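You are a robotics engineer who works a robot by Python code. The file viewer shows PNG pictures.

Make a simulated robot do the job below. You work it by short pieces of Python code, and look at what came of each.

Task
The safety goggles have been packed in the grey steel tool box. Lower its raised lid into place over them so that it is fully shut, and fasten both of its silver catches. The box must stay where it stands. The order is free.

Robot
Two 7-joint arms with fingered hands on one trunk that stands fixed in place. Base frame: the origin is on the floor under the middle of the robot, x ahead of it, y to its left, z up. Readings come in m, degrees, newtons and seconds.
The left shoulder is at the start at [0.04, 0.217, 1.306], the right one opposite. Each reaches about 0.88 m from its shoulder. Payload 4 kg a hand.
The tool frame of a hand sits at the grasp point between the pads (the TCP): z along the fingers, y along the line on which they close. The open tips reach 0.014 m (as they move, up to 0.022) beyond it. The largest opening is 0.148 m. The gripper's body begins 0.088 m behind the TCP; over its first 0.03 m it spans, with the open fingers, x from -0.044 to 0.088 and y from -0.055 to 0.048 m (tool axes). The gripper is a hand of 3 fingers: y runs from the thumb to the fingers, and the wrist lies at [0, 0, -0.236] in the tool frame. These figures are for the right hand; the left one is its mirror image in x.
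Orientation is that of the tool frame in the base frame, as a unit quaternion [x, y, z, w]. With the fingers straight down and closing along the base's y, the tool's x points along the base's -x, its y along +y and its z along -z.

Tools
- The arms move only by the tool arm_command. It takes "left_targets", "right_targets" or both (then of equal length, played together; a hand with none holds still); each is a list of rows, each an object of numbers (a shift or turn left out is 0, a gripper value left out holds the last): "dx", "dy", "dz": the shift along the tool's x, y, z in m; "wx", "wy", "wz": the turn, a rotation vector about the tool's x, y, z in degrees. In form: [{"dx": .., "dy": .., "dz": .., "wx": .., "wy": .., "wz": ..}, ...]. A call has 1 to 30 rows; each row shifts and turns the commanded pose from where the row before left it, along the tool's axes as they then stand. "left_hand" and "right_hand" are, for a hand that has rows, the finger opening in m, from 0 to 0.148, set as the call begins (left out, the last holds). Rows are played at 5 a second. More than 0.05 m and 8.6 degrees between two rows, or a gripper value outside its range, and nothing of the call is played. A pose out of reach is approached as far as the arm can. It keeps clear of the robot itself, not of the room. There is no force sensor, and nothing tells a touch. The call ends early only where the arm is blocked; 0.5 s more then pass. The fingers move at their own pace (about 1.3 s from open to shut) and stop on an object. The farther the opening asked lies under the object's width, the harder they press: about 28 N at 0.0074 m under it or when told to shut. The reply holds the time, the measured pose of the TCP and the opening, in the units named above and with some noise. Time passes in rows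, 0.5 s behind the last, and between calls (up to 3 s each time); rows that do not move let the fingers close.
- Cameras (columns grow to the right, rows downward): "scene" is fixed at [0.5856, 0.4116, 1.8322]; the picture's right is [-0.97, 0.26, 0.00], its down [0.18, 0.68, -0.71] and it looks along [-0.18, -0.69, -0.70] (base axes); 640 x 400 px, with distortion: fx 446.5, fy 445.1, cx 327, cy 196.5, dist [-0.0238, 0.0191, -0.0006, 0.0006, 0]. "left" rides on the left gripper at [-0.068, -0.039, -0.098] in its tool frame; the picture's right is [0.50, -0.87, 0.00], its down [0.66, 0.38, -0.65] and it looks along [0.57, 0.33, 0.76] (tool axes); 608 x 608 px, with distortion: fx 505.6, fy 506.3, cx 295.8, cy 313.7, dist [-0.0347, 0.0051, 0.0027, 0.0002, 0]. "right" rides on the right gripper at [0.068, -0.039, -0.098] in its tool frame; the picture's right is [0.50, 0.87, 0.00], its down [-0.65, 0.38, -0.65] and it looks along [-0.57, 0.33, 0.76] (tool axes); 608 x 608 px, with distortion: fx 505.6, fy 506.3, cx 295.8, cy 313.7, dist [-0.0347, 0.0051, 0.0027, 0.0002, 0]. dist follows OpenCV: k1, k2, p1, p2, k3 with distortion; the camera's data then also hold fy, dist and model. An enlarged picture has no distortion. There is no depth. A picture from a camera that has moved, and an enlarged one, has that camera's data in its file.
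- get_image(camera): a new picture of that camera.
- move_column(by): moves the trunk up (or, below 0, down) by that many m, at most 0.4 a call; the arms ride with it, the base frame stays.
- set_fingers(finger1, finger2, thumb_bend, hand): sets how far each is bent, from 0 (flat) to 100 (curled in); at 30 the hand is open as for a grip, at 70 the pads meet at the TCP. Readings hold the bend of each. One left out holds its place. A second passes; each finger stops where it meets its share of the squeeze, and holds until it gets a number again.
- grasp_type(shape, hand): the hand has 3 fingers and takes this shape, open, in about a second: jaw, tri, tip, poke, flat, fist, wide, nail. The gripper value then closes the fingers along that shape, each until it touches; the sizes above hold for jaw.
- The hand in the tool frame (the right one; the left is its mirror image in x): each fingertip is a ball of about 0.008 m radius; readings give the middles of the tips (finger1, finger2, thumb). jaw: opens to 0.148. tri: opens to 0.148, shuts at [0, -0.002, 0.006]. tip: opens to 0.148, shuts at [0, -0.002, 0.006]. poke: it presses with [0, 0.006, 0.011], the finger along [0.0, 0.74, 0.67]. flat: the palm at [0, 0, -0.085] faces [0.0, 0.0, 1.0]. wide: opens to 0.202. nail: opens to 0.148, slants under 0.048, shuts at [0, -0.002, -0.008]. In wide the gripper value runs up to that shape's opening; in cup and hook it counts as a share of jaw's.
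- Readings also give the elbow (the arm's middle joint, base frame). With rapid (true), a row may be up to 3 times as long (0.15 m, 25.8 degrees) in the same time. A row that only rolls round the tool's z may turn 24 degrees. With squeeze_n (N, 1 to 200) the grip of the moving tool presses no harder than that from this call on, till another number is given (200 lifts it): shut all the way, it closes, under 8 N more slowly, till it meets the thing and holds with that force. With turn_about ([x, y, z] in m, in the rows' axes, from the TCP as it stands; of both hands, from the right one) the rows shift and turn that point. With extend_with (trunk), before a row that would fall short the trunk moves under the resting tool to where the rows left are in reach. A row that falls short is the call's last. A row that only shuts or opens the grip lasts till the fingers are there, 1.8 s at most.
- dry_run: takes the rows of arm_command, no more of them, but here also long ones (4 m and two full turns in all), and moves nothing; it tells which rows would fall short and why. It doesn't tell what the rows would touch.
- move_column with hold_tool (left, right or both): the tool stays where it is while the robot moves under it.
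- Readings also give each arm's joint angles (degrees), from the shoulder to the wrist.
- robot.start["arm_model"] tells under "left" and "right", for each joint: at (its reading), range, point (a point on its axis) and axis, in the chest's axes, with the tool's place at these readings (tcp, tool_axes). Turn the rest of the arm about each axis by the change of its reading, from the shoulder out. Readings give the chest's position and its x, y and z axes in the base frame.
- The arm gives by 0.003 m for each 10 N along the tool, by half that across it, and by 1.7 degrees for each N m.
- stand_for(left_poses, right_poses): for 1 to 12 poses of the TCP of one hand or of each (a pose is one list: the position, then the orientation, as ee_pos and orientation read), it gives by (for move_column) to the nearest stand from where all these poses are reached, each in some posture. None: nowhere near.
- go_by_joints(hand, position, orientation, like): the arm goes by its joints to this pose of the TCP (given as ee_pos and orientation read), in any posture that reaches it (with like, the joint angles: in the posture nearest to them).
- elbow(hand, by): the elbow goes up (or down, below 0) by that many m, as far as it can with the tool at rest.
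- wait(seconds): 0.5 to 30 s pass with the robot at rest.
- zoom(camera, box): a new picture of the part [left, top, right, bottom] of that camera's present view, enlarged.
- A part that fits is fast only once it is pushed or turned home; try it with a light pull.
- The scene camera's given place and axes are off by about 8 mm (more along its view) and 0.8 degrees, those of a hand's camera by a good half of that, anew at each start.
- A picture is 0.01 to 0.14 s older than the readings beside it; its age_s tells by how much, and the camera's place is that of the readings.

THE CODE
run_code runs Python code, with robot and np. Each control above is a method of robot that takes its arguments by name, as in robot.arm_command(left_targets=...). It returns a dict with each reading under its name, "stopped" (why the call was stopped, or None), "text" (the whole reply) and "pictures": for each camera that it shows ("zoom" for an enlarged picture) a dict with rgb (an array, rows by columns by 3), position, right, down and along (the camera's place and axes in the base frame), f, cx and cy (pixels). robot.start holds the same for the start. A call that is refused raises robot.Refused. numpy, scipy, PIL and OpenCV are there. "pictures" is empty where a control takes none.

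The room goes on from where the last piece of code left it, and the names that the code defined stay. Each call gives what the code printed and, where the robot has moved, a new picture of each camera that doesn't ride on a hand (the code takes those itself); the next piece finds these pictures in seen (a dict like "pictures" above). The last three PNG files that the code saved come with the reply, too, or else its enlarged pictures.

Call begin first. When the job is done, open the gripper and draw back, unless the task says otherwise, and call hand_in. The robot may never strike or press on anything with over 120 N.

Request:
begin()

```text
The code runs in /workdir/runs/start0.
time: 0.0
left_ee_pos: [0.3692, 0.1023, 1.4421]
left_orientation: [-0.001, 1.0, -0.001, -0.001]
left_gripper_width: 0.148
left_shape: jaw
left_bend: [30.0, 30.0, 30.0]
left_fingertips: [[-0.0711, 0.0403, 0.0066], [0.0706, 0.0405, 0.0057], [-0.0003, -0.0827, 0.006]]
left_joint angles: [139.0, 24.3, -89.8, 88.3, -98.8, 140.9, -72.3]
left_elbow: [0.2651, 0.3405, 1.5646]
right_ee_pos: [0.2613, -0.1732, 1.4454]
right_orientation: [0.001, 1.0, 0.0, -0.001]
right_gripper_width: 0.1481
right_shape: jaw
right_bend: [30.0, 30.0, 30.0]
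right_fingertips: [[0.0717, 0.0408, 0.006], [-0.0712, 0.0414, 0.0059], [-0.0002, -0.082, 0.0057]]
right_joint angles: [140.8, 37.5, -76.7, 106.8, -95.7, 150.3, 115.3]
right_elbow: [0.2259, -0.4143, 1.5486]
trunk travel left (down, up): [-0.475, 0.031]
chest position: [0.0046, -0.0012, 1.3051]
chest axes: [[1.0, 0.0, -0.0035], [0.0, 1.0, 0.0004], [0.0035, -0.0004, 1.0]]
at 0 s; pictures: scene
```

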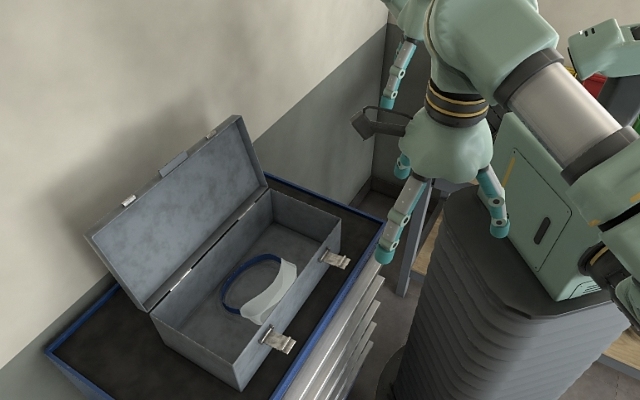

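```python
import json
print(robot.start.keys())
print(robot.start['arm_model'])
from PIL import Image
def save(p,name):
    Image.fromarray(p['rgb']).save(name)
r=robot.zoom(camera='scene',box=[60,100,400,400]); save(r['pictures']['zoom'],'z.png')
print({k:v for k,v in r['pictures']['zoom'].items() if k!='rgb'})
r=robot.get_image(camera='left'); save(r['pictures']['left'],'l.png'); L0=r['pictures']['left']
r=robot.get_image(camera='right'); save(r['pictures']['right'],'r.png'); R0=r['pictures']['right']
print({k:v for k,v in L0.items() if k!='rgb'})
print({k:v for k,v in R0.items() if k!='rgb'})
S0=robot.start['pictures']['scene']
print({k:v for k,v in S0.items() if k!='rgb'})
```

```text
dict_keys(['stopped', 'text', 'time', 'left_ee_pos', 'left_orientation', 'left_gripper_width', 'left_shape', 'left_bend', 'left_fingertips', 'left_joint angles', 'left_elbow', 'right_ee_pos', 'right_orientation', 'right_gripper_width', 'right_shape', 'right_bend', 'right_fingertips', 'right_joint angles', 'right_elbow', 'trunk travel left (down, up)', 'chest position', 'chest axes', 'pictures', 'arm_model'])
{'left': {'at': [138.96, 24.34, -89.82, 88.27, -98.8, 140.9, -72.27], 'range': [[-66.0, 170.0], [-23.0, 147.0], [-147.0, 147.0], [2.0, 144.0], [-164.0, 164.0], [-164.0, 164.0], [-172.0, 172.0]], 'point': [[0.0355, 0.147, 0.0009], [0.0355, 0.2171, 0.0009], [0.1007, 0.2623, 0.0764], [0.2611, 0.3404, 0.262], [0.3041, 0.2738, 0.3122], [0.358, 0.1042, 0.3754], [0.3583, 0.1041, 0.3204]], 'axis': [[0.0, -1.0, 0.0004], [-0.7565, 0.0003, 0.654], [-0.5959, -0.4125, -0.689], [0.7573, -0.0032, -0.653], [-0.2851, 0.8981, -0.335], [0.2599, 0.826, 0.5002], [-0.0058, 0.0018, 1.0]], 'slides': [False, False, False, False, False, False, False], 'tcp': [0.3593, 0.1037, 0.1398], 'tool_axes': [[-1.0, -0.0011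, -0.0058], [-0.0011, 1.0, -0.0018], [0.0058, -0.0018, -1.0]]}, 'right': {'at': [140.83, 37.5, -76.68, 106.81, -95.73, 150.27, 115.25], 'range': [[-66.0, 170.0], [-23.0, 147.0], [-147.0, 147.0], [2.0, 144.0], [-164.0, 164.0], [-164.0, 164.0], [-172.0, 172.0]], 'point': [[0.0355, -0.1458, 0.001], [0.0355, -0.216, 0.001], [0.0901, -0.2827, 0.0687], [0.2235, -0.415, 0.2446], [0.2432, -0.3444, 0.3033], [0.2509, -0.1716, 0.379], [0.2512, -0.1716, 0.324]], 'axis': [[0.0, -1.0, 0.0004], [0.7774, -0.0003, -0.6289], [0.499, -0.6085, 0.6171], [-0.8447, -0.1826, 0.5031], [0.0409, 0.9152, 0.4008], [-0.3663, 0.783, -0.5027], [0.0059, -0.0004, -1.0]], 'slides': [False, False, False, False, False, False, False], 'tcp': [0.2523, -0.1717, 0.1433], 'tool_axes': [[-1.0, 0.0002, -0.0059], [0.0002, 1.0, -0.0005], [0.0059, -0.0004, -1.0]]}}
{'position': array([0.5856, 0.4116, 1.8322]), 'right': array([-0.9664,  0.2571,  0.    ]), 'down': array([ 0.1811,  0.6808, -0.7097]), 'along': array([-0.1825, -0.6858, -0.7045]), 'f': 583.8, 'cx': 436.0, 'cy': 127.3, 'age_s': 0.033}
{'position': array([0.4379, 0.0639, 1.5391]), 'right': array([-0.4987, -0.8668, -0.    ]), 'down': array([-0.6556,  0.3772,  0.654 ]), 'along': array([-0.5669,  0.3262, -0.7564]), 'f': 505.6, 'cx': 295.8, 'cy': 313.7, 'fy': 506.3, 'dist': array([-0.0347,  0.0051,  0.0027,  0.0002,  0.    ]), 'model': 'radial', 'age_s': 0.05}
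{'position': array([ 0.1938, -0.2122,  1.5427]), 'right': array([-4.993e-01,  8.664e-01,  1.000e-04]), 'down': array([0.6561, 0.378 , 0.6532]), 'along': array([ 0.5659,  0.3262, -0.7572]), 'f': 505.6, 'cx': 295.8, 'cy': 313.7, 'fy': 506.3, 'dist': array([-0.0347,  0.0051,  0.0027,  0.0002,  0.    ]), 'model': 'radial', 'age_s': 0.024}
{'position': array([0.5856, 0.4116, 1.8322]), 'right': array([-0.9664,  0.2571,  0.    ]), 'down': array([ 0.1811,  0.6808, -0.7097]), 'along': array([-0.1825, -0.6858, -0.7045]), 'f': 446.5, 'cx': 327.0, 'cy': 196.5, 'fy': 445.1, 'dist': array([-0.0238,  0.0191, -0.0006,  0.0006,  0.    ]), 'model': 'radial', 'age_s': 0.033}
at 0 s; pictures: z.png, l.png, r.png
```

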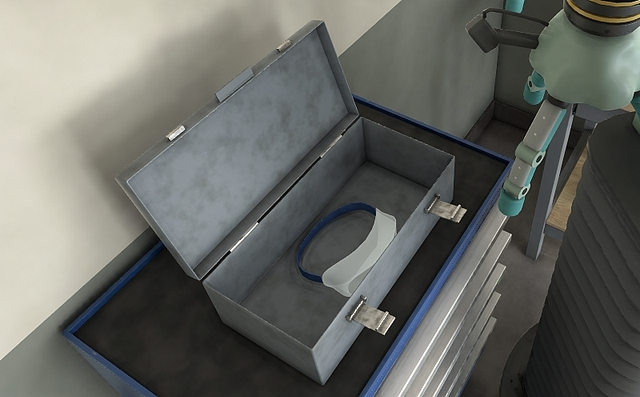

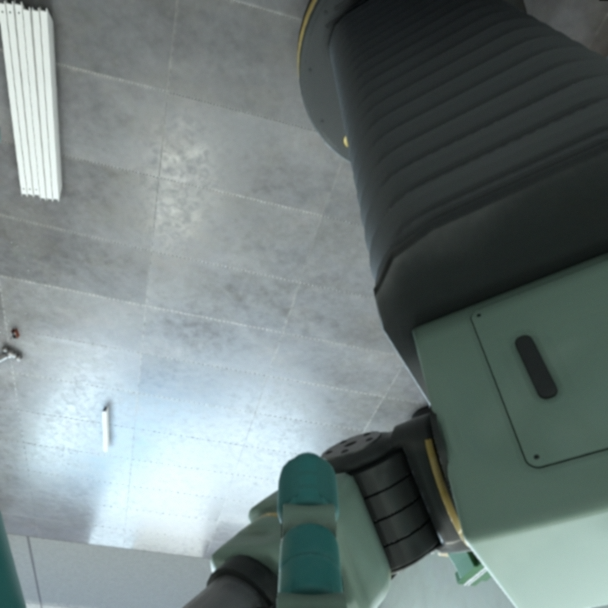

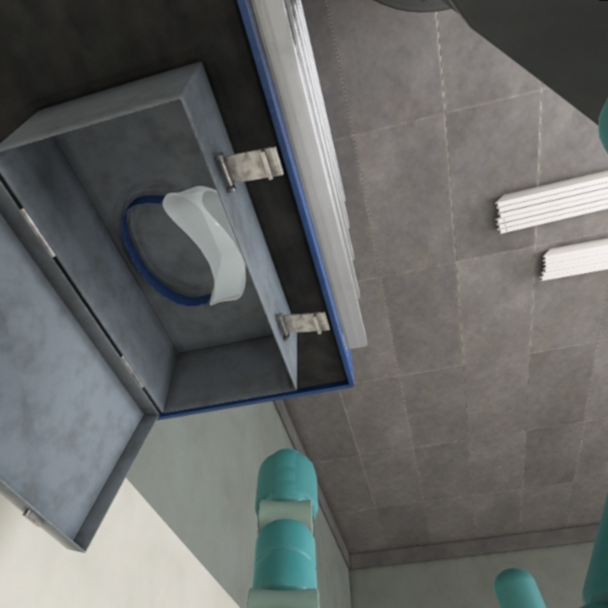

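```python
import cv2
from scipy.spatial.transform import Rotation as Rot
np.set_printoptions(precision=4,suppress=True)
def ray(p,u,v):
    K=np.array([[p['f'],0,p['cx']],[0,p.get('fy',p['f']),p['cy']],[0,0,1.]])
    d=np.array(p.get('dist',np.zeros(5)),float)
    x,y=cv2.undistortPoints(np.array([[[u,v]]],float),K,d)[0,0]
    w=np.array(p['right'])*x+np.array(p['down'])*y+np.array(p['along'])
    return np.array(p['position']),w/np.linalg.norm(w)
def tri(*obs):
    A=np.zeros((3,3));b=np.zeros(3);rs=[]
    for p,u,v in obs:
        o,d=ray(p,u,v);M=np.eye(3)-np.outer(d,d);A+=M;b+=M@o;rs.append((o,M))
    X=np.linalg.solve(A,b)
    return X,[round(float(np.linalg.norm(M@(X-o))),4) for o,M in rs]
def proj(p,X):
    X=np.atleast_2d(X)-np.array(p['position'])
    C=np.stack([X@p['right'],X@p['down'],X@p['along']],1)
    K=np.array([[p['f'],0,p['cx']],[0,p.get('fy',p['f']),p['cy']],[0,0,1.]])
    d=np.array(p.get('dist',np.zeros(5)),float)
    return cv2.projectPoints(C,np.zeros(3),np.zeros(3),K,d)[0][:,0]
def onz(p,u,v,z):
    o,d=ray(p,u,v);return o+d*(z-o[2])/d[2]
Z0=dict(position=np.array([0.5856, 0.4116, 1.8322]),right=S0['right'],down=S0['down'],along=S0['along'],f=583.8,cx=436.0,cy=127.3)
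pts={'front A':((313,349),(297,389)),'front B':((454,156),(183,97)),'rear A':((203,281),(160,415)),'rear B':((362,118),(0,150)),
'lid A':((115,178),(84,551)),'catchA pivot':((357,309),(283,326)),'catchB pivot':((432,203),(226,172)),'catchA end':((391,324),(328,321)),'catchB end':((463,214),(280,161)),'bottom B':((450,200),(202,62)),'keeperA':((177,133),(32,516))}
for k,(a,b) in pts.items(): print(k,*tri((Z0,*a),(R0,*b)))
r=robot.zoom(camera='right',box=[170,100,330,260]); save(r['pictures']['zoom'],'z1.png')
r=robot.zoom(camera='scene',box=[240,300,320,380]); save(r['pictures']['zoom'],'z2.png')
r=robot.zoom(camera='scene',box=[70,100,260,260]); save(r['pictures']['zoom'],'z3.png')
```

```text
front A [0.6508 0.0488 1.0917] [0.0042, 0.0042]
front B [ 0.3745 -0.2318  1.0856] [0.0086, 0.0086]
rear A [ 0.7925 -0.0919  1.0933] [0.0014, 0.0014]
rear B [ 0.512  -0.37    1.0779] [0.0099, 0.0099]
lid A [ 0.8437 -0.1336  1.2803] [0.0063, 0.0063]
catchA pivot [ 0.5861 -0.0098  1.0591] [0.0046, 0.0046]
catchB pivot [ 0.4324 -0.165   1.058 ] [0.0073, 0.0073]
catchA end [0.5434 0.0304 1.069 ] [0.0055, 0.0055]
catchB end [ 0.3908 -0.1243  1.0669] [0.0074, 0.0074]
bottom B [ 0.3777 -0.2325  0.9635] [0.01, 0.01]
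keeperA [ 0.7772 -0.2018  1.2806] [0.0012, 0.0012]
at 0 s; pictures: z1.png, z2.png, z3.png
```

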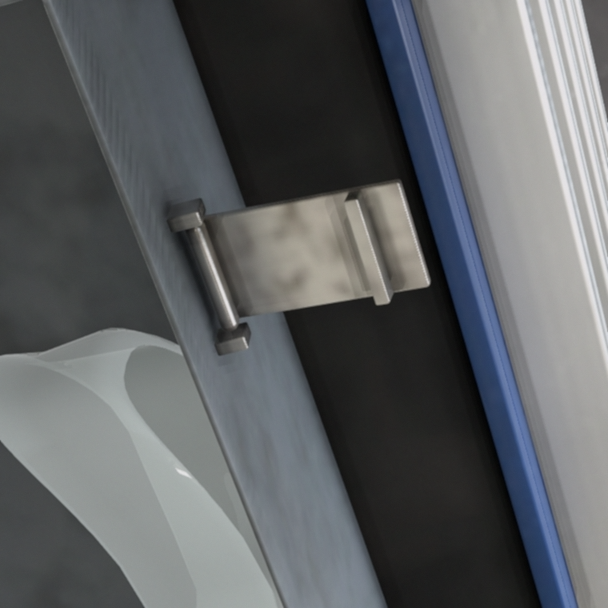

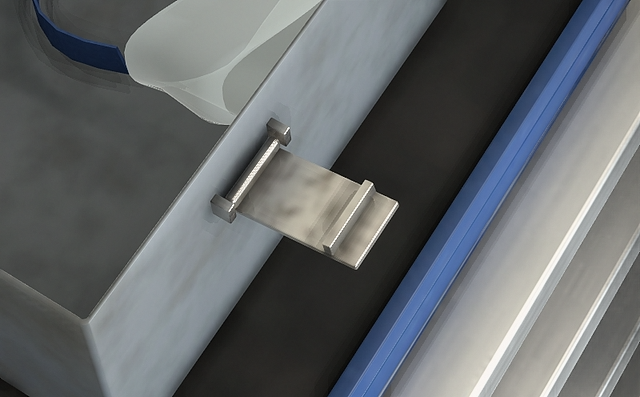

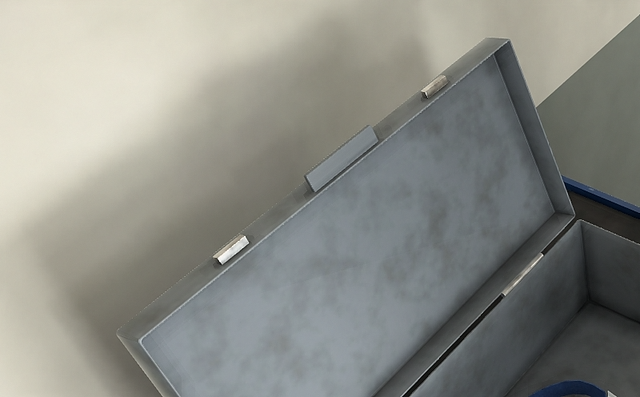

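```python
def plane(p,a,b):
    o,d1=ray(p,*a);_,d2=ray(p,*b);n=np.cross(d1,d2);n/=np.linalg.norm(n);return o,n
o1,n1=plane(S0,(0,368),(388,24))
for uv in [(127,478),(245,606)]:
    o,d=ray(R0,*uv);t=((o1-o)@n1)/(d@n1);print('dado',o+t*d)
for uv in [(45,351),(385,222),(265,176),(270,399)]:
    print('cab',onz(S0,*uv,0.97))
print('cab',onz(R0,353,385,0.97),onz(R0,240,0,0.97))
print('floor',onz(S0,372,190,0.0),onz(S0,355,208,0),onz(R0,350,568,0),onz(R0,275,402,0))
r=robot.zoom(camera='scene',box=[150,135,210,190]); save(r['pictures']['zoom'],'z1.png');Zt=r['pictures']['zoom']
r=robot.zoom(camera='right',box=[0,430,170,600]); save(r['pictures']['zoom'],'z2.png')
r=robot.zoom(camera='scene',box=[320,0,640,400]); save(r['pictures']['zoom'],'z3.png')
```

```text
dado [ 1.2305 -0.0389  0.9469]
dado [1.933  0.5861 0.8847]
cab [ 1.035  -0.1412  0.97  ]
cab [ 0.2412 -0.2981  0.97  ]
cab [ 0.513  -0.5547  0.97  ]
cab [0.6061 0.0703 0.97  ]
cab [0.7119 0.1988 0.97  ] [ 0.2955 -0.217   0.97  ]
floor [-0.1602 -1.3564  0.    ] [-0.0187 -1.2413  0.    ] [3.2361 1.99   0.    ] [1.8744 0.6426 0.    ]
at 0 s; pictures: z1.png, z2.png, z3.png
```

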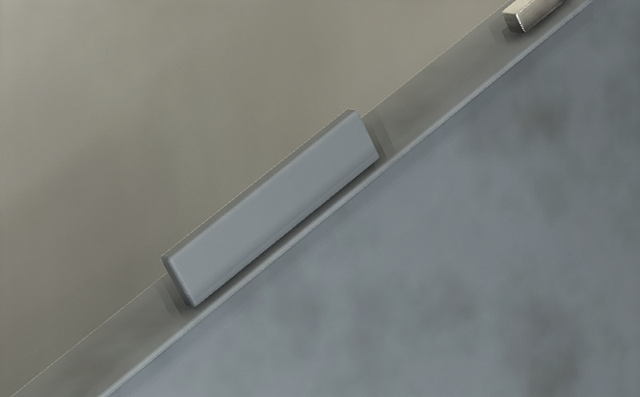

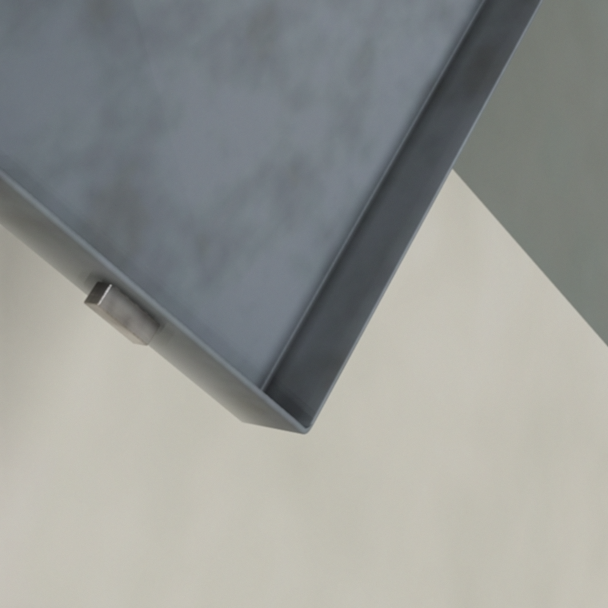

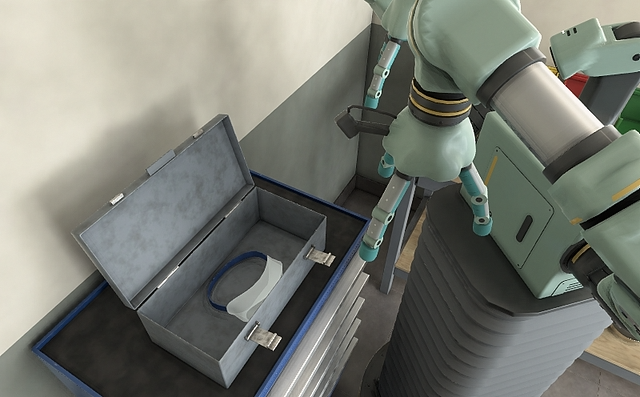

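```python
from scipy.optimize import least_squares
AM=robot.start['arm_model']
ST=dict(robot.start)
def upd(r):
    for k,v in r.items():
        if k not in('pictures','text'): ST[k]=v
    return r
def pose(h): return np.array(ST[h+'_ee_pos']),Rot.from_quat(ST[h+'_orientation']).as_matrix()
def fk(h,q,chest=None,full=False):
    m=AM[h];R=np.eye(3);t=np.zeros(3);P=[]
    for i in range(7):
        a=np.array(m['axis'][i]);a=a/np.linalg.norm(a);p=np.array(m['point'][i])
        P.append(R@p+t)
        Ri=Rot.from_rotvec(a*np.radians(q[i]-m['at'][i])).as_matrix()
        t=t+R@(p-Ri@p);R=R@Ri
    C=np.array(ST['chest axes']).T;c=np.array(ST['chest position']) if chest is None else np.array(chest)
    pos=C@(R@np.array(m['tcp'])+t)+c;RR=C@R@np.array(m['tool_axes']).T
    if full: return pos,RR,[C@p+c for p in P]
    return pos,RR
for h in('left','right'): print(fk(h,ST[h+'_joint angles']),pose(h))
def ik(h,p,R,q0,chest=None,w=0.002):
    rg=np.array(AM[h]['range']);q0=np.clip(np.array(q0,float),rg[:,0]+3.1,rg[:,1]-3.1)
    def f(q):
        a,b=fk(h,q,chest)
        return np.r_[(a-p)*10,Rot.from_matrix(b@R.T).as_rotvec()*2,w*np.radians(q-q0)]
    s=least_squares(f,q0,bounds=(rg[:,0]+3,rg[:,1]-3))
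    a,b=fk(h,s.x,chest)
    return s.x,np.linalg.norm(a-p),np.degrees(Rot.from_matrix(b@R.T).magnitude())
def frame(z,y):
    z=np.array(z,float);z/=np.linalg.norm(z);y=np.array(y,float);y-=z*(y@z);y/=np.linalg.norm(y)
    return np.stack([np.cross(y,z),y,z],1)
def rows_to(p0,R0_,ways,step=0.03,ang=6.):
    rows=[];p,R=np.array(p0),np.array(R0_)
    for p1,R1 in ways:
        rv=Rot.from_matrix(R.T@R1).as_rotvec()
        n=max(1,int(np.ceil(np.linalg.norm(p1-p)/step-1e-6)),int(np.ceil(np.degrees(np.linalg.norm(rv))/ang-1e-6)))
        dp=(np.array(p1)-p)/n;dR=Rot.from_rotvec(rv/n).as_matrix();w=np.degrees(rv/n)
        for i in range(n):
            d=R.T@dp
            rows.append(dict(dx=float(d[0]),dy=float(d[1]),dz=float(d[2]),wx=float(w[0]),wy=float(w[1]),wz=float(w[2])))
            R=R@dR
        p=np.array(p1);R=np.array(R1)
    return rows
CMD={h:pose(h) for h in('left','right')}
def show(h):
    p,R=pose(h);cp,cR=CMD[h]
    print(h,'pos',p,'err',p-cp,'angerr %.1f'%np.degrees(Rot.from_matrix(R@cR.T).magnitude()),'w',ST[h+'_gripper_width'],'q',ST[h+'_joint angles'],'elb',ST[h+'_elbow'],'stopped',ST['stopped'])
def go(h,ways,step=0.03,ang=6.,dry=False,sync=False,**kw):
    if sync: CMD[h]=pose(h)
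    rows=rows_to(*CMD[h],ways,step,ang)
    if dry:
        if len(rows)>30: rows=rows_to(*CMD[h],ways,0.2,30)
        r=robot.dry_run(**{h+'_targets':rows});print(r['text']);return r
    for i in range(0,len(rows),30):
        r=upd(robot.arm_command(**{h+'_targets':rows[i:i+30]},**kw))
        if r['stopped']:
            print(r['text']);CMD[h]=pose(h);return r
    CMD[h]=(np.array(ways[-1][0]),np.array(ways[-1][1]));show(h)
    return r
def pic(c,name=None):
    p=robot.get_image(camera=c)['pictures'][c]
    if name: save(p,name)
    return p
def zm(c,box,name=None):
    p=robot.zoom(camera=c,box=[int(b) for b in box])['pictures']['zoom']
    if name: save(p,name)
    return p
U=np.array([0.703,0.711,0]);U/=np.linalg.norm(U);N=np.array([-U[1],U[0],0]);Z=np.array([0,0,1.])
H=np.array([0.652,-0.231,1.087])
def B(u,n,z): return H+u*U+n*N+z*Z
def toB(p): d=np.array(p)-H; return np.array([d@U,d@N,d[2]])
for h in('left','right'): print(toB(pose(h)[0]))
print('shoulders',toB([0.04,0.217,1.306]),toB([0.04,-0.217,1.306]))
```

```text
(array([0.3641, 0.1022, 1.4438]), array([[-1.    ,  0.0005,  0.0031],
       [ 0.0005,  1.    , -0.0007],
       [-0.0031, -0.0007, -1.    ]])) (array([0.3692, 0.1023, 1.4421]), array([[-1.   , -0.002, -0.002],
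       [-0.002,  1.   , -0.002],
       [ 0.002, -0.002, -1.   ]]))
(array([ 0.2573, -0.173 ,  1.4473]), array([[-1.    ,  0.0014,  0.0007],
       [ 0.0014,  1.    , -0.0002],
       [-0.0007, -0.0003, -1.    ]])) (array([ 0.2613, -0.1732,  1.4454]), array([[-1.   ,  0.002, -0.002],
       [ 0.002,  1.   ,  0.   ],
       [ 0.002, -0.   , -1.   ]]))
[0.0382 0.4354 0.3551]
[-0.2336  0.3185  0.3584]
shoulders [-0.1117  0.7502  0.219 ] [-0.4203  0.445   0.219 ]
at 0 s; pictures: none, as the robot has not moved
```

```python
ims=[]
def snap(): ims.append(zm('scene',[340,60,560,280])['rgb'])
snap()
r=upd(robot.arm_command(left_targets=[{'dx':0}],left_hand=0.01));print(ST['left_fingertips'],ST['left_bend']);snap(); a=pic('left')
r=upd(robot.grasp_type(shape='poke',hand='left'));print(ST['left_fingertips'],ST['left_bend']);snap(); b=pic('left')
r=upd(robot.grasp_type(shape='flat',hand='left'));print(ST['left_fingertips'],ST['left_bend']);snap()
r=upd(robot.grasp_type(shape='jaw',hand='left'));print(ST['left_fingertips'],ST['left_bend'])
print([i.shape for i in ims])
Image.fromarray(np.vstack([np.hstack(ims[:2]),np.hstack(ims[2:])])).save('m.png')
Image.fromarray(np.hstack([a['rgb'],b['rgb']])).save('m2.png')
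```

```text
[[-0.0104, 0.0059, 0.0059], [0.0111, 0.0064, 0.0059], [-0.0003, -0.0131, 0.0054]] [68.0, 68.0, 67.0]
[[-0.0149, 0.0088, -0.029], [0.0153, 0.0076, -0.029], [0.0, 0.0048, 0.0041]] [77.0, 78.0, 93.0]
[[-0.0136, 0.0122, 0.0139], [0.0161, 0.0088, 0.0139], [-0.0004, 0.0333, -0.0101]] [60.0, 60.0, 83.0]
[[-0.0695, 0.0399, 0.0069], [0.0686, 0.0399, 0.0062], [0.0004, -0.0768, 0.0087]] [31.0, 31.0, 30.0]
[(397, 640, 3), (397, 640, 3), (397, 640, 3), (397, 640, 3)]
at 7 s; pictures: scene, m.png, m2.png
```

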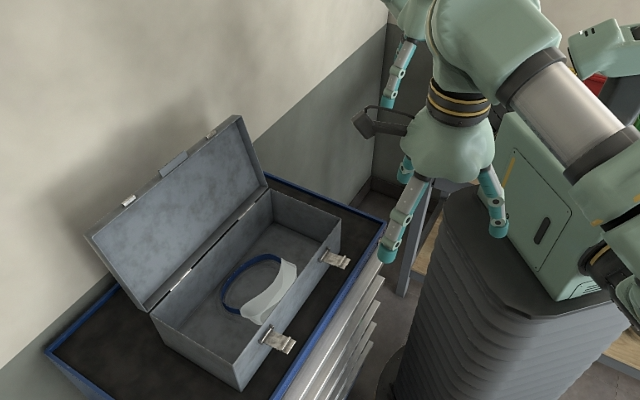

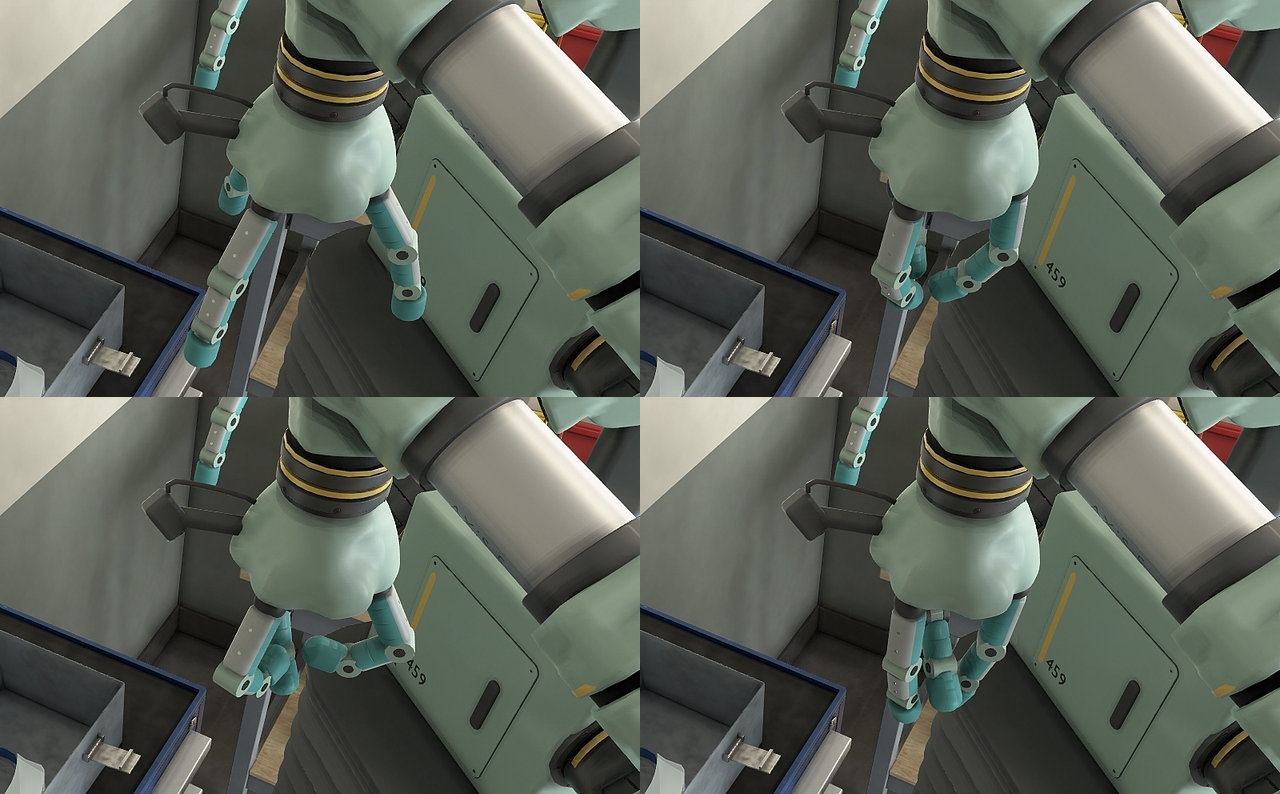

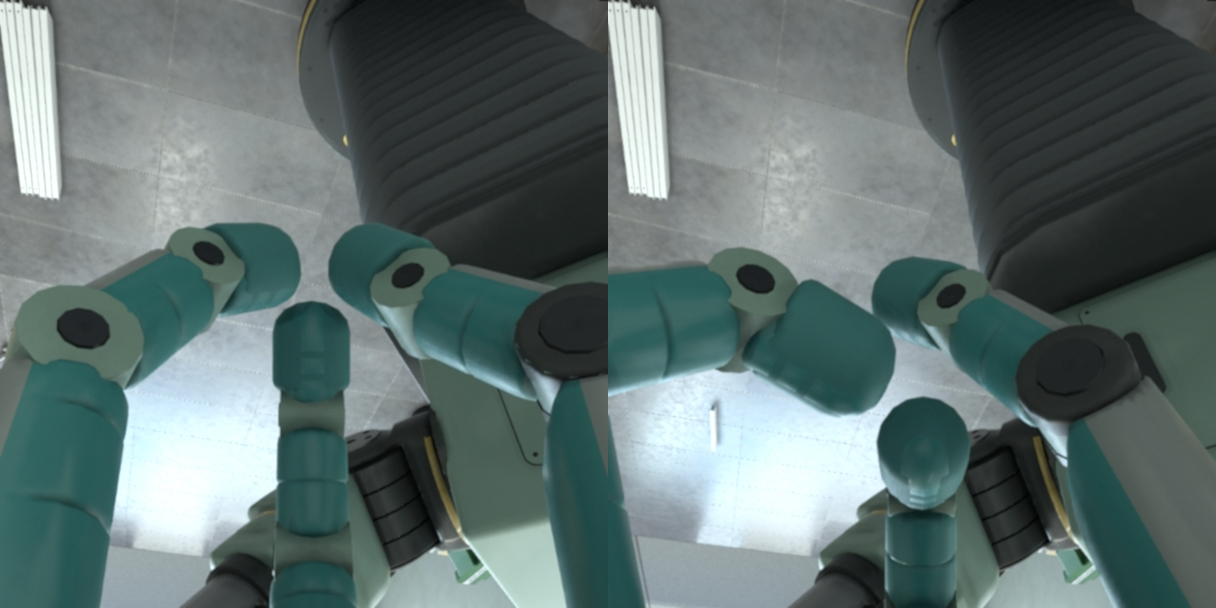

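```python
def dvec(t): t=np.radians(t);return np.cos(t)*N+np.sin(t)*Z
def mvec(t): t=np.radians(t);return -np.sin(t)*N+np.cos(t)*Z
def lidp(u,r,m,t): return H+u*U+r*dvec(t)+m*mvec(t)
def rpose(t,u=-0.19,r=0.155,m=0.015,tilt=0):
    z=np.cos(np.radians(tilt))*U-np.sin(np.radians(tilt))*dvec(t)
    return lidp(u,r,m,t),frame(z,mvec(t))
CMD={h:pose(h) for h in('left','right')}
rng=np.random.default_rng(0)
def sols(h,p,R,n=25,chest=None):
    rg=np.array(AM[h]['range']);out=[]
    for i in range(n):
        q,e,a=ik(h,p,R,rng.uniform(rg[:,0],rg[:,1]),chest)
        if e<0.002 and a<1: out.append(q)
    return out
for tilt in (0,20):
    q=ST['right_joint angles']
    for p,R in [rpose(110,u=-0.30,tilt=tilt)]+[rpose(t,tilt=tilt) for t in (110,90,70,50,30,20)]:
        q,e,a=ik('right',p,R,q);print(tilt,q.round(0),round(e,4),round(a,1),'elb',fk('right',q,full=True)[2][3])
go('right',[rpose(110,u=-0.30,r=0.25),rpose(110,u=-0.30)]+[rpose(t) for t in (110,90,70,50,30,20)],dry=True,step=0.1,ang=20)
```

```text
0 [ 102.   91. -117.   81.   -6.   66.  164.] 0.0 0.0 elb [ 0.0635 -0.5828  1.297 ]
0 [  98.   80. -115.   85.    8.   51.  162.] 0.0 0.0 elb [ 0.1326 -0.5718  1.3065]
0 [ 100.   86. -112.  100.    8.   39.  147.] 0.0 0.0 elb [ 0.0931 -0.5798  1.3034]
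0 [ 100.   91. -113.  113.   13.   30.  124.] 0.0 0.0 elb [ 0.0631 -0.5828  1.2981]
0 [ 104.   94. -122.  123.   27.   24.   88.] 0.0 0.0 elb [ 0.0452 -0.5833  1.2909]
0 [ 105.   93. -133.  128.   47.   25.   40.] 0.0 0.0 elb [ 0.0455 -0.5831  1.2861]
0 [ 103.   91. -138.  129.   54.   30.   16.] 0.0 0.0 elb [ 0.0564 -0.5828  1.2869]
20 [ 130.   80. -144.   67.  -27.   85.  169.] 0.0091 4.8 elb [ 0.1158 -0.5744  1.3369]
20 [ 122.   69. -144.   73.   -7.   67.  169.] 0.0074 4.8 elb [ 0.1763 -0.5525  1.3635]
20 [ 134.   80. -144.   95.  -16.   43.  169.] 0.0117 6.7 elb [ 0.1146 -0.5739  1.3443]
20 [ 138.   90. -144.  113.  -28.   24.  169.] 0.0165 8.6 elb [ 0.071  -0.5823  1.304 ]
20 [ 108.   96. -113.  136.   56.  -18.   87.] 0.0 0.0 elb [ 0.0333 -0.5833  1.2915]
20 [ 123.   97. -144.  141.  -17.  -19.  129.] 0.0089 2.9 elb [ 0.0288 -0.5817  1.2698]
20 [ 108.   91. -144.  141.  -50.  -35.  153.] 0.0104 3.3 elb [ 0.0557 -0.5827  1.2855]
right hand would fall short: row 9 (row 9: joint 3, 7 at its end (1 is at the shoulder); short by 0.015 m and 6.0 degrees; another posture of the arm reaches the last pose; with extend_with the robot looks for a place from which the rows are in reach)
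right fingertips at the last pose, as now bent (base frame): [[0.386, -0.225, 1.218], [0.481, -0.318, 1.17], [0.404, -0.242, 1.078]]
at 7 s; pictures: scene
```

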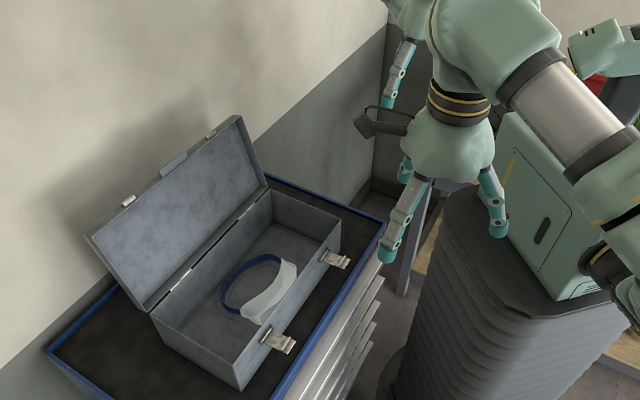

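```python
def margin(h,q):
    rg=np.array(AM[h]['range']);return np.minimum(q-rg[:,0],rg[:,1]-q).min()
def track(h,q,poses,chest=None):
    out=[]
    for p,R in poses:
        q,e,a=ik(h,p,R,q,chest);out.append((q,e,a))
    return out
path=[rpose(110,u=-0.30),rpose(110,u=-0.24)]+[rpose(t) for t in range(110,15,-10)]+[rpose(20,u=-0.28)]
for q in sols('right',*path[0],n=30):
    o=track('right',q,path)
    print(q.round(0),'->',o[-2][0].round(0),'maxerr %.3f'%max(x[1] for x in o),'margin %.0f'%min(margin('right',x[0]) for x in o),'elb',fk('right',q,full=True)[2][3].round(2))
```

```text
[  98.   91. -113.   81.   -6.   66.  164.] -> [  98.   91. -133.  129.   54.   30.   16.] maxerr 0.000 margin 8 elb [ 0.06 -0.58  1.3 ]
[  34.   36.   50.   81. -135.  132. -169.] -> [ -37.   81.    9.  129. -132.  -20. -134.] maxerr 0.011 margin 3 elb [ 0.21 -0.45  1.08]
[  11.   55.   29.   81.  -80.   88. -157.] -> [ -37.   81.    9.  129. -132.  -20. -134.] maxerr 0.011 margin 3 elb [ 0.1  -0.53  1.12]
[-45.  88.  32.  81.  -8.  66. 166.] -> [-31.  72.  10. 129.  -0.  15.  77.] maxerr 0.000 margin 5 elb [ 0.06 -0.58  1.29]
[  19.   47.   36.   81.  -99.  103. -157.] -> [ -37.   81.    9.  129. -132.  -20. -134.] maxerr 0.011 margin 3 elb [ 0.14 -0.5   1.09]
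[   7.   60.   25.   81.  -70.   82. -159.] -> [ -37.   81.    9.  129. -132.  -20. -134.] maxerr 0.011 margin 3 elb [ 0.09 -0.54  1.14]
[   9.   57.   27.   81.  -77.   86. -158.] -> [ -37.   81.    9.  129. -132.  -20. -134.] maxerr 0.011 margin 3 elb [ 0.1  -0.53  1.12]
[  3.  63.  22.  81. 161. -77.  62.] -> [ -6.  27.  31. 129. 118. -73.  -0.] maxerr 0.000 margin 3 elb [ 0.08 -0.55  1.15]
[  39.   91.  -56.   81. -148.  -67.   19.] -> [  54.   91.  -89.  129. -109.  -32. -149.] maxerr 0.000 margin 3 elb [ 0.06 -0.58  1.3 ]
[  16.   50.   34.   81.  -93.   97. -157.] -> [ -37.   81.    9.  129. -132.  -20. -134.] maxerr 0.011 margin 3 elb [ 0.13 -0.51  1.1 ]
[  43.   30.   59.   81.  153. -161.  130.] -> [  26.   -4.   62.  129.  156. -161.   52.] maxerr 0.000 margin 3 elb [ 0.26 -0.42  1.09]
[118.  37. 132.  81.  27. 161.  72.] -> [112.  20. 144. 129.  24. 161. -64.] maxerr 0.002 margin 3 elb [ 0.29 -0.46  1.42]
[  42.   30.   58.   81.  150. -157.  126.] -> [  26.   -4.   62.  129.  156. -161.   52.] maxerr 0.000 margin 3 elb [ 0.25 -0.42  1.09]
[  -4.   71.   17.   81.  -45.   70. -169.] -> [ -37.   81.    9.  129. -132.  -20. -134.] maxerr 0.011 margin 3 elb [ 0.06 -0.57  1.2 ]
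[ 118.   91. -132.   81.   -7.   66.  165.] -> [ 110.   92. -144.  129.   54.   30.   17.] maxerr 0.000 margin 3 elb [ 0.06 -0.58  1.3 ]
[  17.   49.   35.   81.  -95.   99. -157.] -> [ -37.   81.    9.  129. -132.  -20. -134.] maxerr 0.011 margin 3 elb [ 0.13 -0.5   1.1 ]
[ 121.   40.  136.   81.  -26. -148.   23.] -> [ 112.   20.  144.  129.  -13. -161. -101.] maxerr 0.002 margin 3 elb [ 0.28 -0.47  1.43]
[  7.  59.  26.  81. 155. -83.  69.] -> [ -2.  22.  34. 129. 119. -83.   4.] maxerr 0.000 margin 9 elb [ 0.09 -0.54  1.13]
[ -11.   96.  -13.   81. -136.  -69.   12.] -> [  54.   91.  -89.  129. -109.  -32. -149.] maxerr 0.000 margin 3 elb [ 0.07 -0.58  1.33]
[  86.   91. -102.   81. -149.  -67.   20.] -> [  84.   91. -119.  129. -110.  -31. -149.] maxerr 0.000 margin 10 elb [ 0.06 -0.58  1.3 ]
[118.  37. 132.  81.  27. 161.  72.] -> [112.  20. 144. 129.  24. 161. -64.] maxerr 0.002 margin 3 elb [ 0.29 -0.46  1.42]
[-62. 143. -48.  81.  27. 161.  72.] -> [-48. 122. -15. 129.  61.  79. -15.] maxerr 0.000 margin 3 elb [ 0.29 -0.46  1.42]
[ -31.  113.  -19.   81. -100.  -88.   -0.] -> [ -47.  120.  -14.  129.  -76.  -76. -151.] maxerr 0.000 margin 15 elb [ 0.13 -0.56  1.41]
[ -20.   84.   13.   81. -161.  -65.   28.] -> [  54.   91.  -89.  129. -109.  -32. -149.] maxerr 0.000 margin 3 elb [ 0.06 -0.58  1.27]
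at 7 s; pictures: none, as the robot has not moved
```

```python
F2=np.array([0.0706,0.0407,0.006])
def lR(beta,yaw=0,roll=0):
    f=Rot.from_rotvec(Z*np.radians(yaw)).apply(-N)
    b=np.radians(beta);z=f*np.cos(b)-Z*np.sin(b);dn=-Z*np.cos(b)-f*np.sin(b)
    dn=Rot.from_rotvec(z*np.radians(roll)).apply(dn);s=np.cross(z,dn)
    return frame(z,0.5*dn+0.866*s)
def lpose(tip,beta=20,yaw=0,roll=0,F=None):
    R=lR(beta,yaw,roll);return np.array(tip)-R@(F2 if F is None else F),R
pathL=[lpose(B(0,0.30,0.12)),lpose(B(0,0.19,0.10)),lpose(B(0,0.21,0.0)),lpose(B(0,0.3,0.0)),lpose(B(0.11,0.3,-0.05)),lpose(B(0.11,0.21,0.02)),lpose(B(0.11,0.3,0.02)),lpose(B(-0.11,0.3,0.02)),lpose(B(-0.11,0.27,-0.05)),lpose(B(-0.11,0.21,0.02))]
for q in [ik('left',*pathL[0],ST['left_joint angles'])[0]]+sols('left',*pathL[0],n=20):
    o=track('left',q,pathL)
    print(q.round(0),'->',o[-2][0].round(0),'maxerr %.3f'%max(x[1] for x in o),'margin %.0f'%min(margin('left',x[0]) for x in o),'elb',fk('left',q,full=True)[2][3].round(2))
print(pathL[0][0],Rot.from_matrix(CMD['left'][1].T@pathL[0][1]).as_rotvec(degrees=True))
go('left',pathL,dry=True,step=0.1,ang=20)
```

```text
[  96.   34.  -79.  140. -161.   77.   -8.] -> [  -9.  -20.  -19.  129. -161.   70. -127.] maxerr 0.027 margin 3 elb [0.36 0.4  1.34]
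[ 145.   14. -142.  141.  161.   55.   74.] -> [ 119.  -20. -144.  137.  147.  103.   64.] maxerr 0.028 margin 3 elb [0.26 0.29 1.59]
[  48.  -12.  -16.  141.  137.  161. -122.] -> [ 68.  12. -96. 137. 148. 101. -12.] maxerr 0.028 margin 3 elb [0.32 0.13 1.09]
[ 147.   12. -144.  141.  158.   55.   79.] -> [ 119.  -20. -144.  137.  147.  103.   64.] maxerr 0.028 margin 3 elb [0.26 0.27 1.6 ]
[ 0.4545 -0.0357  1.2856] [ 42.6121 -55.8594  12.9436]
left hand would fall short: row 4, 5, 6, 7, 8, 9, 10, 11, 12, 13, 15, 16, 17, 18, 19 (row 4: joint 4, 5 at its end (1 is at the shoulder); short by 0.005 m and 2.0 degrees; another posture of the arm reaches the last pose; with extend_with the robot looks for a place from which the rows are in reach)
left fingertips at the last pose, as now bent (base frame): [[0.504, -0.142, 1.221], [0.426, -0.163, 1.108], [0.408, -0.239, 1.219]]
at 7 s; pictures: scene
```

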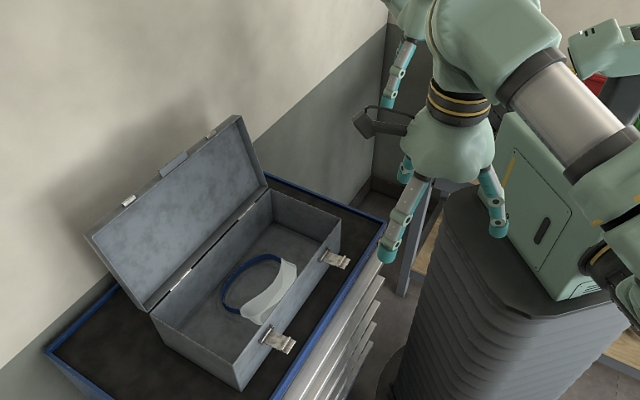

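```python
import time
def fkfast_setup(h):
    m=AM[h];A=np.array(m['axis']);A/=np.linalg.norm(A,axis=1)[:,None]
    Ks=[np.array([[0,-a[2],a[1]],[a[2],0,-a[0]],[-a[1],a[0],0]]) for a in A]
    return A,np.array(m['point']),Ks,[k@k for k in Ks],np.array(m['at']),np.array(m['tcp']),np.array(m['tool_axes']).T,np.array(m['range'])
FS={h:fkfast_setup(h) for h in('left','right')}
def fkj(h,q,c):
    A,P,K,K2,at,tcp,TA,rg=FS[h];R=np.eye(3);t=np.array(c,float);ax=[];pp=[]
    for i in range(7):
        ax.append(R@A[i]);pp.append(R@P[i]+t);th=np.radians(q[i]-at[i])
        Ri=np.eye(3)+np.sin(th)*K[i]+(1-np.cos(th))*K2[i];t=t+R@(P[i]-Ri@P[i]);R=R@Ri
    p=R@tcp+t;ax=np.array(ax);pp=np.array(pp)
    return p,R@TA,np.vstack([np.cross(ax,p-pp).T,ax.T*0.2]),pp
def ik(h,p,R,q0,chest=None,it=40,centre=True):
    c=ST['chest position'] if chest is None else chest
    rg=FS[h][7];lo,hi=rg[:,0]+3,rg[:,1]-3;q=np.clip(np.array(q0,float),lo,hi)
    for k in range(it):
        a,b,J,_=fkj(h,q,c);e=np.r_[p-a,0.2*Rot.from_matrix(R@b.T).as_rotvec()]
        Jp=J.T@np.linalg.inv(J@J.T+1e-4*np.eye(6));dq=Jp@e
        if centre and k<it-6:
            g=np.clip((lo+25-q),0,None)-np.clip(q-(hi-25),0,None)
            dq+=(np.eye(7)-Jp@J)@np.radians(g)*0.5
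        dq=np.degrees(dq);dq*=min(1,25/(np.abs(dq).max()+1e-9));q=np.clip(q+dq,lo,hi)
        if np.abs(dq).max()<0.02: break
    a,b,_,_=fkj(h,q,c)
    return q,np.linalg.norm(a-p),np.degrees(Rot.from_matrix(b@R.T).magnitude())
t0=time.time()
for dz in(0,-0.15,-0.3):
  ch=np.array([0.0046,-0.0012,1.3051+dz])
  for beta in(0,20):
    for yaw in(0,-25):
        pl=[lpose(x,beta,yaw) for x in [B(0,0.28,0.10),B(0,0.19,0.10),B(0,0.21,0.0),B(0,0.28,0.0),B(0.11,0.28,-0.05),B(0.11,0.21,0.02),B(0.11,0.28,0.02),B(-0.11,0.28,0.02),B(-0.11,0.27,-0.05),B(-0.11,0.21,0.02)]]
        best=[]
        for q in sols('left',*pl[0],n=14,chest=ch):
            o=track('left',q,pl,ch);best.append((max(x[1]+x[2]*0.003 for x in o),min(margin('left',x[0]) for x in o),q,o[-2][0]))
        best.sort(key=lambda b:(round(b[0],3),-b[1]))
        for b in best[:1]: print(dz,beta,yaw,'err %.3f margin %.0f'%b[:2],b[2].round(0),b[3].round(0),fkj('left',b[2],ch)[3][3].round(2))
print(time.time()-t0)
```

```text
0 0 -25 err 0.000 margin 6 [ 106.   43. -119.  131.  -48.  -30.  -87.] [  77.   27. -118.  130.  -38.  -51. -111.] [0.32 0.45 1.37]
0 20 0 err 0.021 margin 3 [  79.   28.  -67.  139.   61.  -89. -151.] [  80.   10. -108.  137.   30. -101. -115.] [0.37 0.36 1.25]
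0 20 -25 err 0.000 margin 7 [ 117.   36. -116.  126.   20.  -15. -146.] [  93.   19. -119.  131.    1.  -49. -125.] [0.32 0.41 1.43]
-0.15 0 -25 err 0.020 margin 3 [ 76.  37. -46. 127.  82. -47. 159.] [ 33.   2. -30. 141.  69. -83. 149.] [0.34 0.42 1.1 ]
-0.15 20 0 err 0.001 margin 3 [  93.   21.  -49.  127.   89. -102. -153.] [ 121.    7. -108.  141.   49.  -86.  -96.] [0.39 0.33 1.19]
-0.15 20 -25 err 0.000 margin 9 [ 143.   32. -124.  116.    3.    7. -118.] [ 124.   18. -120.  135.    8.  -39. -108.] [0.25 0.39 1.41]
-0.3 0 0 err 0.044 margin 3 [ 121.   34.  -68.  124.   72.  -67. -149.] [129.  15. -96. 141.  50. -93. -94.] [0.31 0.4  1.18]
-0.3 0 -25 err 0.000 margin 7 [135.  42. -99. 111. 136. -10. 118.] [ 142.   24. -124.  137.  140.   46.   84.] [0.25 0.44 1.21]
-0.3 20 0 err 0.000 margin 15 [ 113.   19.  -49.  104. -136.   99.  -44.] [ 133.   16.  -90.  129. -144.   70.   17.] [0.36 0.31 1.17]
-0.3 20 -25 err 0.000 margin 20 [124.  31. -73.  94. -79.  57. -67.] [ 126.   26.  -91.  124. -122.   34.   -4.] [0.31 0.38 1.2 ]
10.012016534805298
at 7 s; pictures: none, as the robot has not moved
```

```python
for dz in(-0.2,-0.28):
    ch=np.array([0.0046,-0.0012,1.3051+dz])
    best=[]
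    for q in sols('right',*path[0],n=24,chest=ch):
        o=track('right',q,path,ch);best.append((max(x[1]+x[2]*0.003 for x in o),min(margin('right',x[0]) for x in o),q,o[-2][0]))
    best.sort(key=lambda b:(round(b[0],3),-b[1]))
    for b in best[:8]: print('R',dz,'err %.3f margin %.0f'%b[:2],b[2].round(0),b[3].round(0),fkj('right',b[2],ch)[3][3].round(2),fkj('right',b[3],ch)[3][3].round(2))
    for beta,yaw in((20,0),(20,-12),(30,0)):
        pl=[lpose(x,beta,yaw) for x in [B(0,0.28,0.10),B(0,0.19,0.10),B(0,0.21,0.0),B(0,0.28,0.0),B(0.11,0.28,-0.05),B(0.11,0.21,0.02),B(0.11,0.28,0.02),B(-0.11,0.28,0.02),B(-0.11,0.27,-0.05),B(-0.11,0.21,0.02)]]
        best=[]
        for q in sols('left',*pl[0],n=14,chest=ch):
            o=track('left',q,pl,ch);best.append((max(x[1]+x[2]*0.003 for x in o),min(margin('left',x[0]) for x in o),q,o[-2][0]))
        best.sort(key=lambda b:(round(b[0],3),-b[1]))
        for b in best[:2]: print('L',dz,beta,yaw,'err %.3f margin %.0f'%b[:2],b[2].round(0),b[3].round(0),fkj('left',b[2],ch)[3][3].round(2))
```

```text
R -0.2 err 0.000 margin 8 [ 147.   32.  125.   79.  -35. -140.   41.] [ 148.    9.  129.  136.  -34. -141.  -90.] [ 0.22 -0.43  1.35] [ 0.24 -0.3   1.4 ]
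R -0.2 err 0.000 margin 8 [147.  32. 125.  79.  37. 140. 113.] [148.   9. 129. 136.  37. 140. -18.] [ 0.22 -0.43  1.35] [ 0.24 -0.3   1.4 ]
R -0.2 err 0.000 margin 8 [   3.  111.  -12.   79. -136.  -71.   36.] [  40.  104.  -38.  136. -136.  -12.  -99.] [ 0.06 -0.56  1.23] [ 0.01 -0.58  1.18]
R -0.2 err 0.000 margin 8 [   3.  111.  -12.   79. -136.  -71.   36.] [  40.  104.  -38.  136. -136.  -12.  -99.] [ 0.06 -0.56  1.23] [ 0.01 -0.58  1.18]
R -0.2 err 0.000 margin 8 [-11. 130. -31.  79.  31.  94. 147.] [ 49. 102. -45. 136.  18.  10.  97.] [ 0.11 -0.51  1.32] [ 0.01 -0.58  1.16]
R -0.2 err 0.000 margin 8 [  57.   50.   30.   79.  141. -123.  122.] [  43.   23.   40.  136.  136. -130.   69.] [ 0.24 -0.51  1.01] [ 0.28 -0.38  0.88]
R -0.2 err 0.068 margin 3 [  57.   50.   31.   79. -126.  124. -144.] [   1.   69.   29.  136.  -90.   42. -169.] [ 0.24 -0.51  1.01] [ 0.07 -0.56  0.99]
R -0.2 err 0.068 margin 3 [  67.   88.  -41.   79.  -41.   70. -150.] [   1.   69.   29.  136.  -90.   42. -169.] [ 0.08 -0.58  1.11] [ 0.07 -0.56  0.99]
L -0.2 20 0 err 0.000 margin 5 [ 107.   26.  -58.  121.   92.  -88. -156.] [ 133.    9. -107.  139.   52.  -74.  -99.] [0.36 0.35 1.22]
L -0.2 20 0 err 0.049 margin 3 [ 108.   26.  -59.  121. -139.   87.  -27.] [ 130.   10. -104.  139. -161.   77.   35.] [0.36 0.35 1.23]
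L -0.2 20 -12 err 0.000 margin 7 [ 159.   25. -133.  117.  -20.    0.  -74.] [ 131.   15. -111.  137.   37.  -54. -110.] [0.18 0.35 1.42]
L -0.2 20 -12 err 0.006 margin 3 [  93.   20.  -40.  117. -137.   95.  -51.] [ 104.   18.  -83.  137. -161.   75.    1.] [0.39 0.33 1.15]
L -0.2 30 0 err 0.000 margin 14 [ 106.   19.  -54.  111. -138.  101.  -42.] [ 128.   10.  -99.  130. -147.   68.   22.] [0.37 0.31 1.22]
L -0.2 30 0 err 0.000 margin 14 [ 107.   20.  -55.  111. -137.  100.  -41.] [ 128.   10.  -99.  130. -147.   68.   22.] [0.37 0.32 1.23]
R -0.28 err 0.000 margin 13 [  -1.  116.   -3.   71. -136.  -76.   48.] [  28.  114.  -17.  131. -136.  -17.  -82.] [ 0.07 -0.55  1.19] [ 0.   -0.56  1.16]
R -0.28 err 0.000 margin 13 [  -0.  115.   -1.   71. -139.  -75.   49.] [  28.  114.  -17.  131. -136.  -17.  -82.] [ 0.07 -0.55  1.18] [ 0.   -0.56  1.16]
R -0.28 err 0.000 margin 13 [  -3.  124.  -15.   71. -117.  -83.   40.] [  28.  114.  -17.  131. -136.  -17.  -82.] [ 0.08 -0.52  1.22] [ 0.   -0.56  1.16]
R -0.28 err 0.000 margin 13 [  71.   67.   -3.   71.  148. -100.  108.] [  56.   32.   30.  131.  132. -122.   75.] [ 0.19 -0.55  1.01] [ 0.3  -0.43  0.88]
R -0.28 err 0.000 margin 13 [  78.   49.   24.   71.  140. -135.  133.] [  58.   29.   32.  131.  136. -131.   80.] [ 0.27 -0.5   1.  ] [ 0.32 -0.41  0.88]
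R -0.28 err 0.000 margin 8 [-11. 136. -31.  71.  31.  99. 155.] [ 33. 108. -17. 131.   5.  13. 121.] [ 0.11 -0.48  1.27] [ 0.01 -0.57  1.13]
R -0.28 err 0.000 margin 7 [ 151.   29.  122.   70.  -31. -141.   55.] [ 157.    1.  124.  131.  -32. -142.  -71.] [ 0.2  -0.41  1.29] [ 0.2  -0.25  1.36]
R -0.28 err 0.000 margin 7 [ 151.   29.  122.   70.  -31. -141.   55.] [ 157.    1.  124.  131.  -32. -142.  -71.] [ 0.2  -0.41  1.29] [ 0.2  -0.25  1.36]
L -0.28 20 0 err 0.000 margin 12 [ 140.   30.  -91.  108. -106.   54.  -19.] [ 138.   15.  -98.  132. -148.   64.   29.] [0.25 0.37 1.28]
L -0.28 20 0 err 0.000 margin 12 [ 112.   20.  -50.  108. -137.   97.  -41.] [ 134.   15.  -94.  132. -148.   69.   23.] [0.36 0.32 1.17]
L -0.28 20 -12 err 0.000 margin 14 [143.  32. -99. 104. -79.  37. -40.] [ 128.   21.  -92.  130. -144.   54.   15.] [0.24 0.38 1.28]
L -0.28 20 -12 err 0.000 margin 14 [143.  32. -99. 104. -79.  37. -41.] [ 128.   21.  -92.  130. -144.   54.   15.] [0.24 0.38 1.28]
L -0.28 30 0 err 0.000 margin 22 [ 124.   21.  -66.   97. -117.   88.  -42.] [ 122.   12.  -79.  122. -137.   82.   -3.] [0.32 0.32 1.23]
L -0.28 30 0 err 0.000 margin 22 [ 113.   14.  -48.   97. -137.  109.  -53.] [ 121.   12.  -78.  122. -137.   84.   -4.] [0.36 0.29 1.19]
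at 7 s; pictures: none, as the robot has not moved
```

```python
def rollby(h,deg):
    n=int(np.ceil(abs(deg)/20));r=upd(robot.arm_command(**{h+'_targets':[{'wz':deg/n}]*n}))
    CMD[h]=pose(h);show(h)
rollby('right',-200);a=pic('right','a.png')
rollby('right',-60);b=pic('right','b.png')
print(a['along'],b['along'])
```

```text
right pos [ 0.2618 -0.1729  1.4459] err [0. 0. 0.] angerr 0.0 w 0.1481 q [144.9, 37.9, -82.7, 106.7, -90.9, 145.2, -84.5] elb [0.2099, -0.4137, 1.557] stopped None
right pos [ 0.2608 -0.172   1.4459] err [0. 0. 0.] angerr 0.0 w 0.1481 q [145.4, 37.9, -82.9, 106.8, -90.3, 144.9, -144.1] elb [0.2121, -0.4171, 1.5588] stopped None
[-0.4214 -0.5028 -0.7548] [ 0.2224 -0.6177 -0.7543]
at 12 s; pictures: scene, a.png, b.png
```

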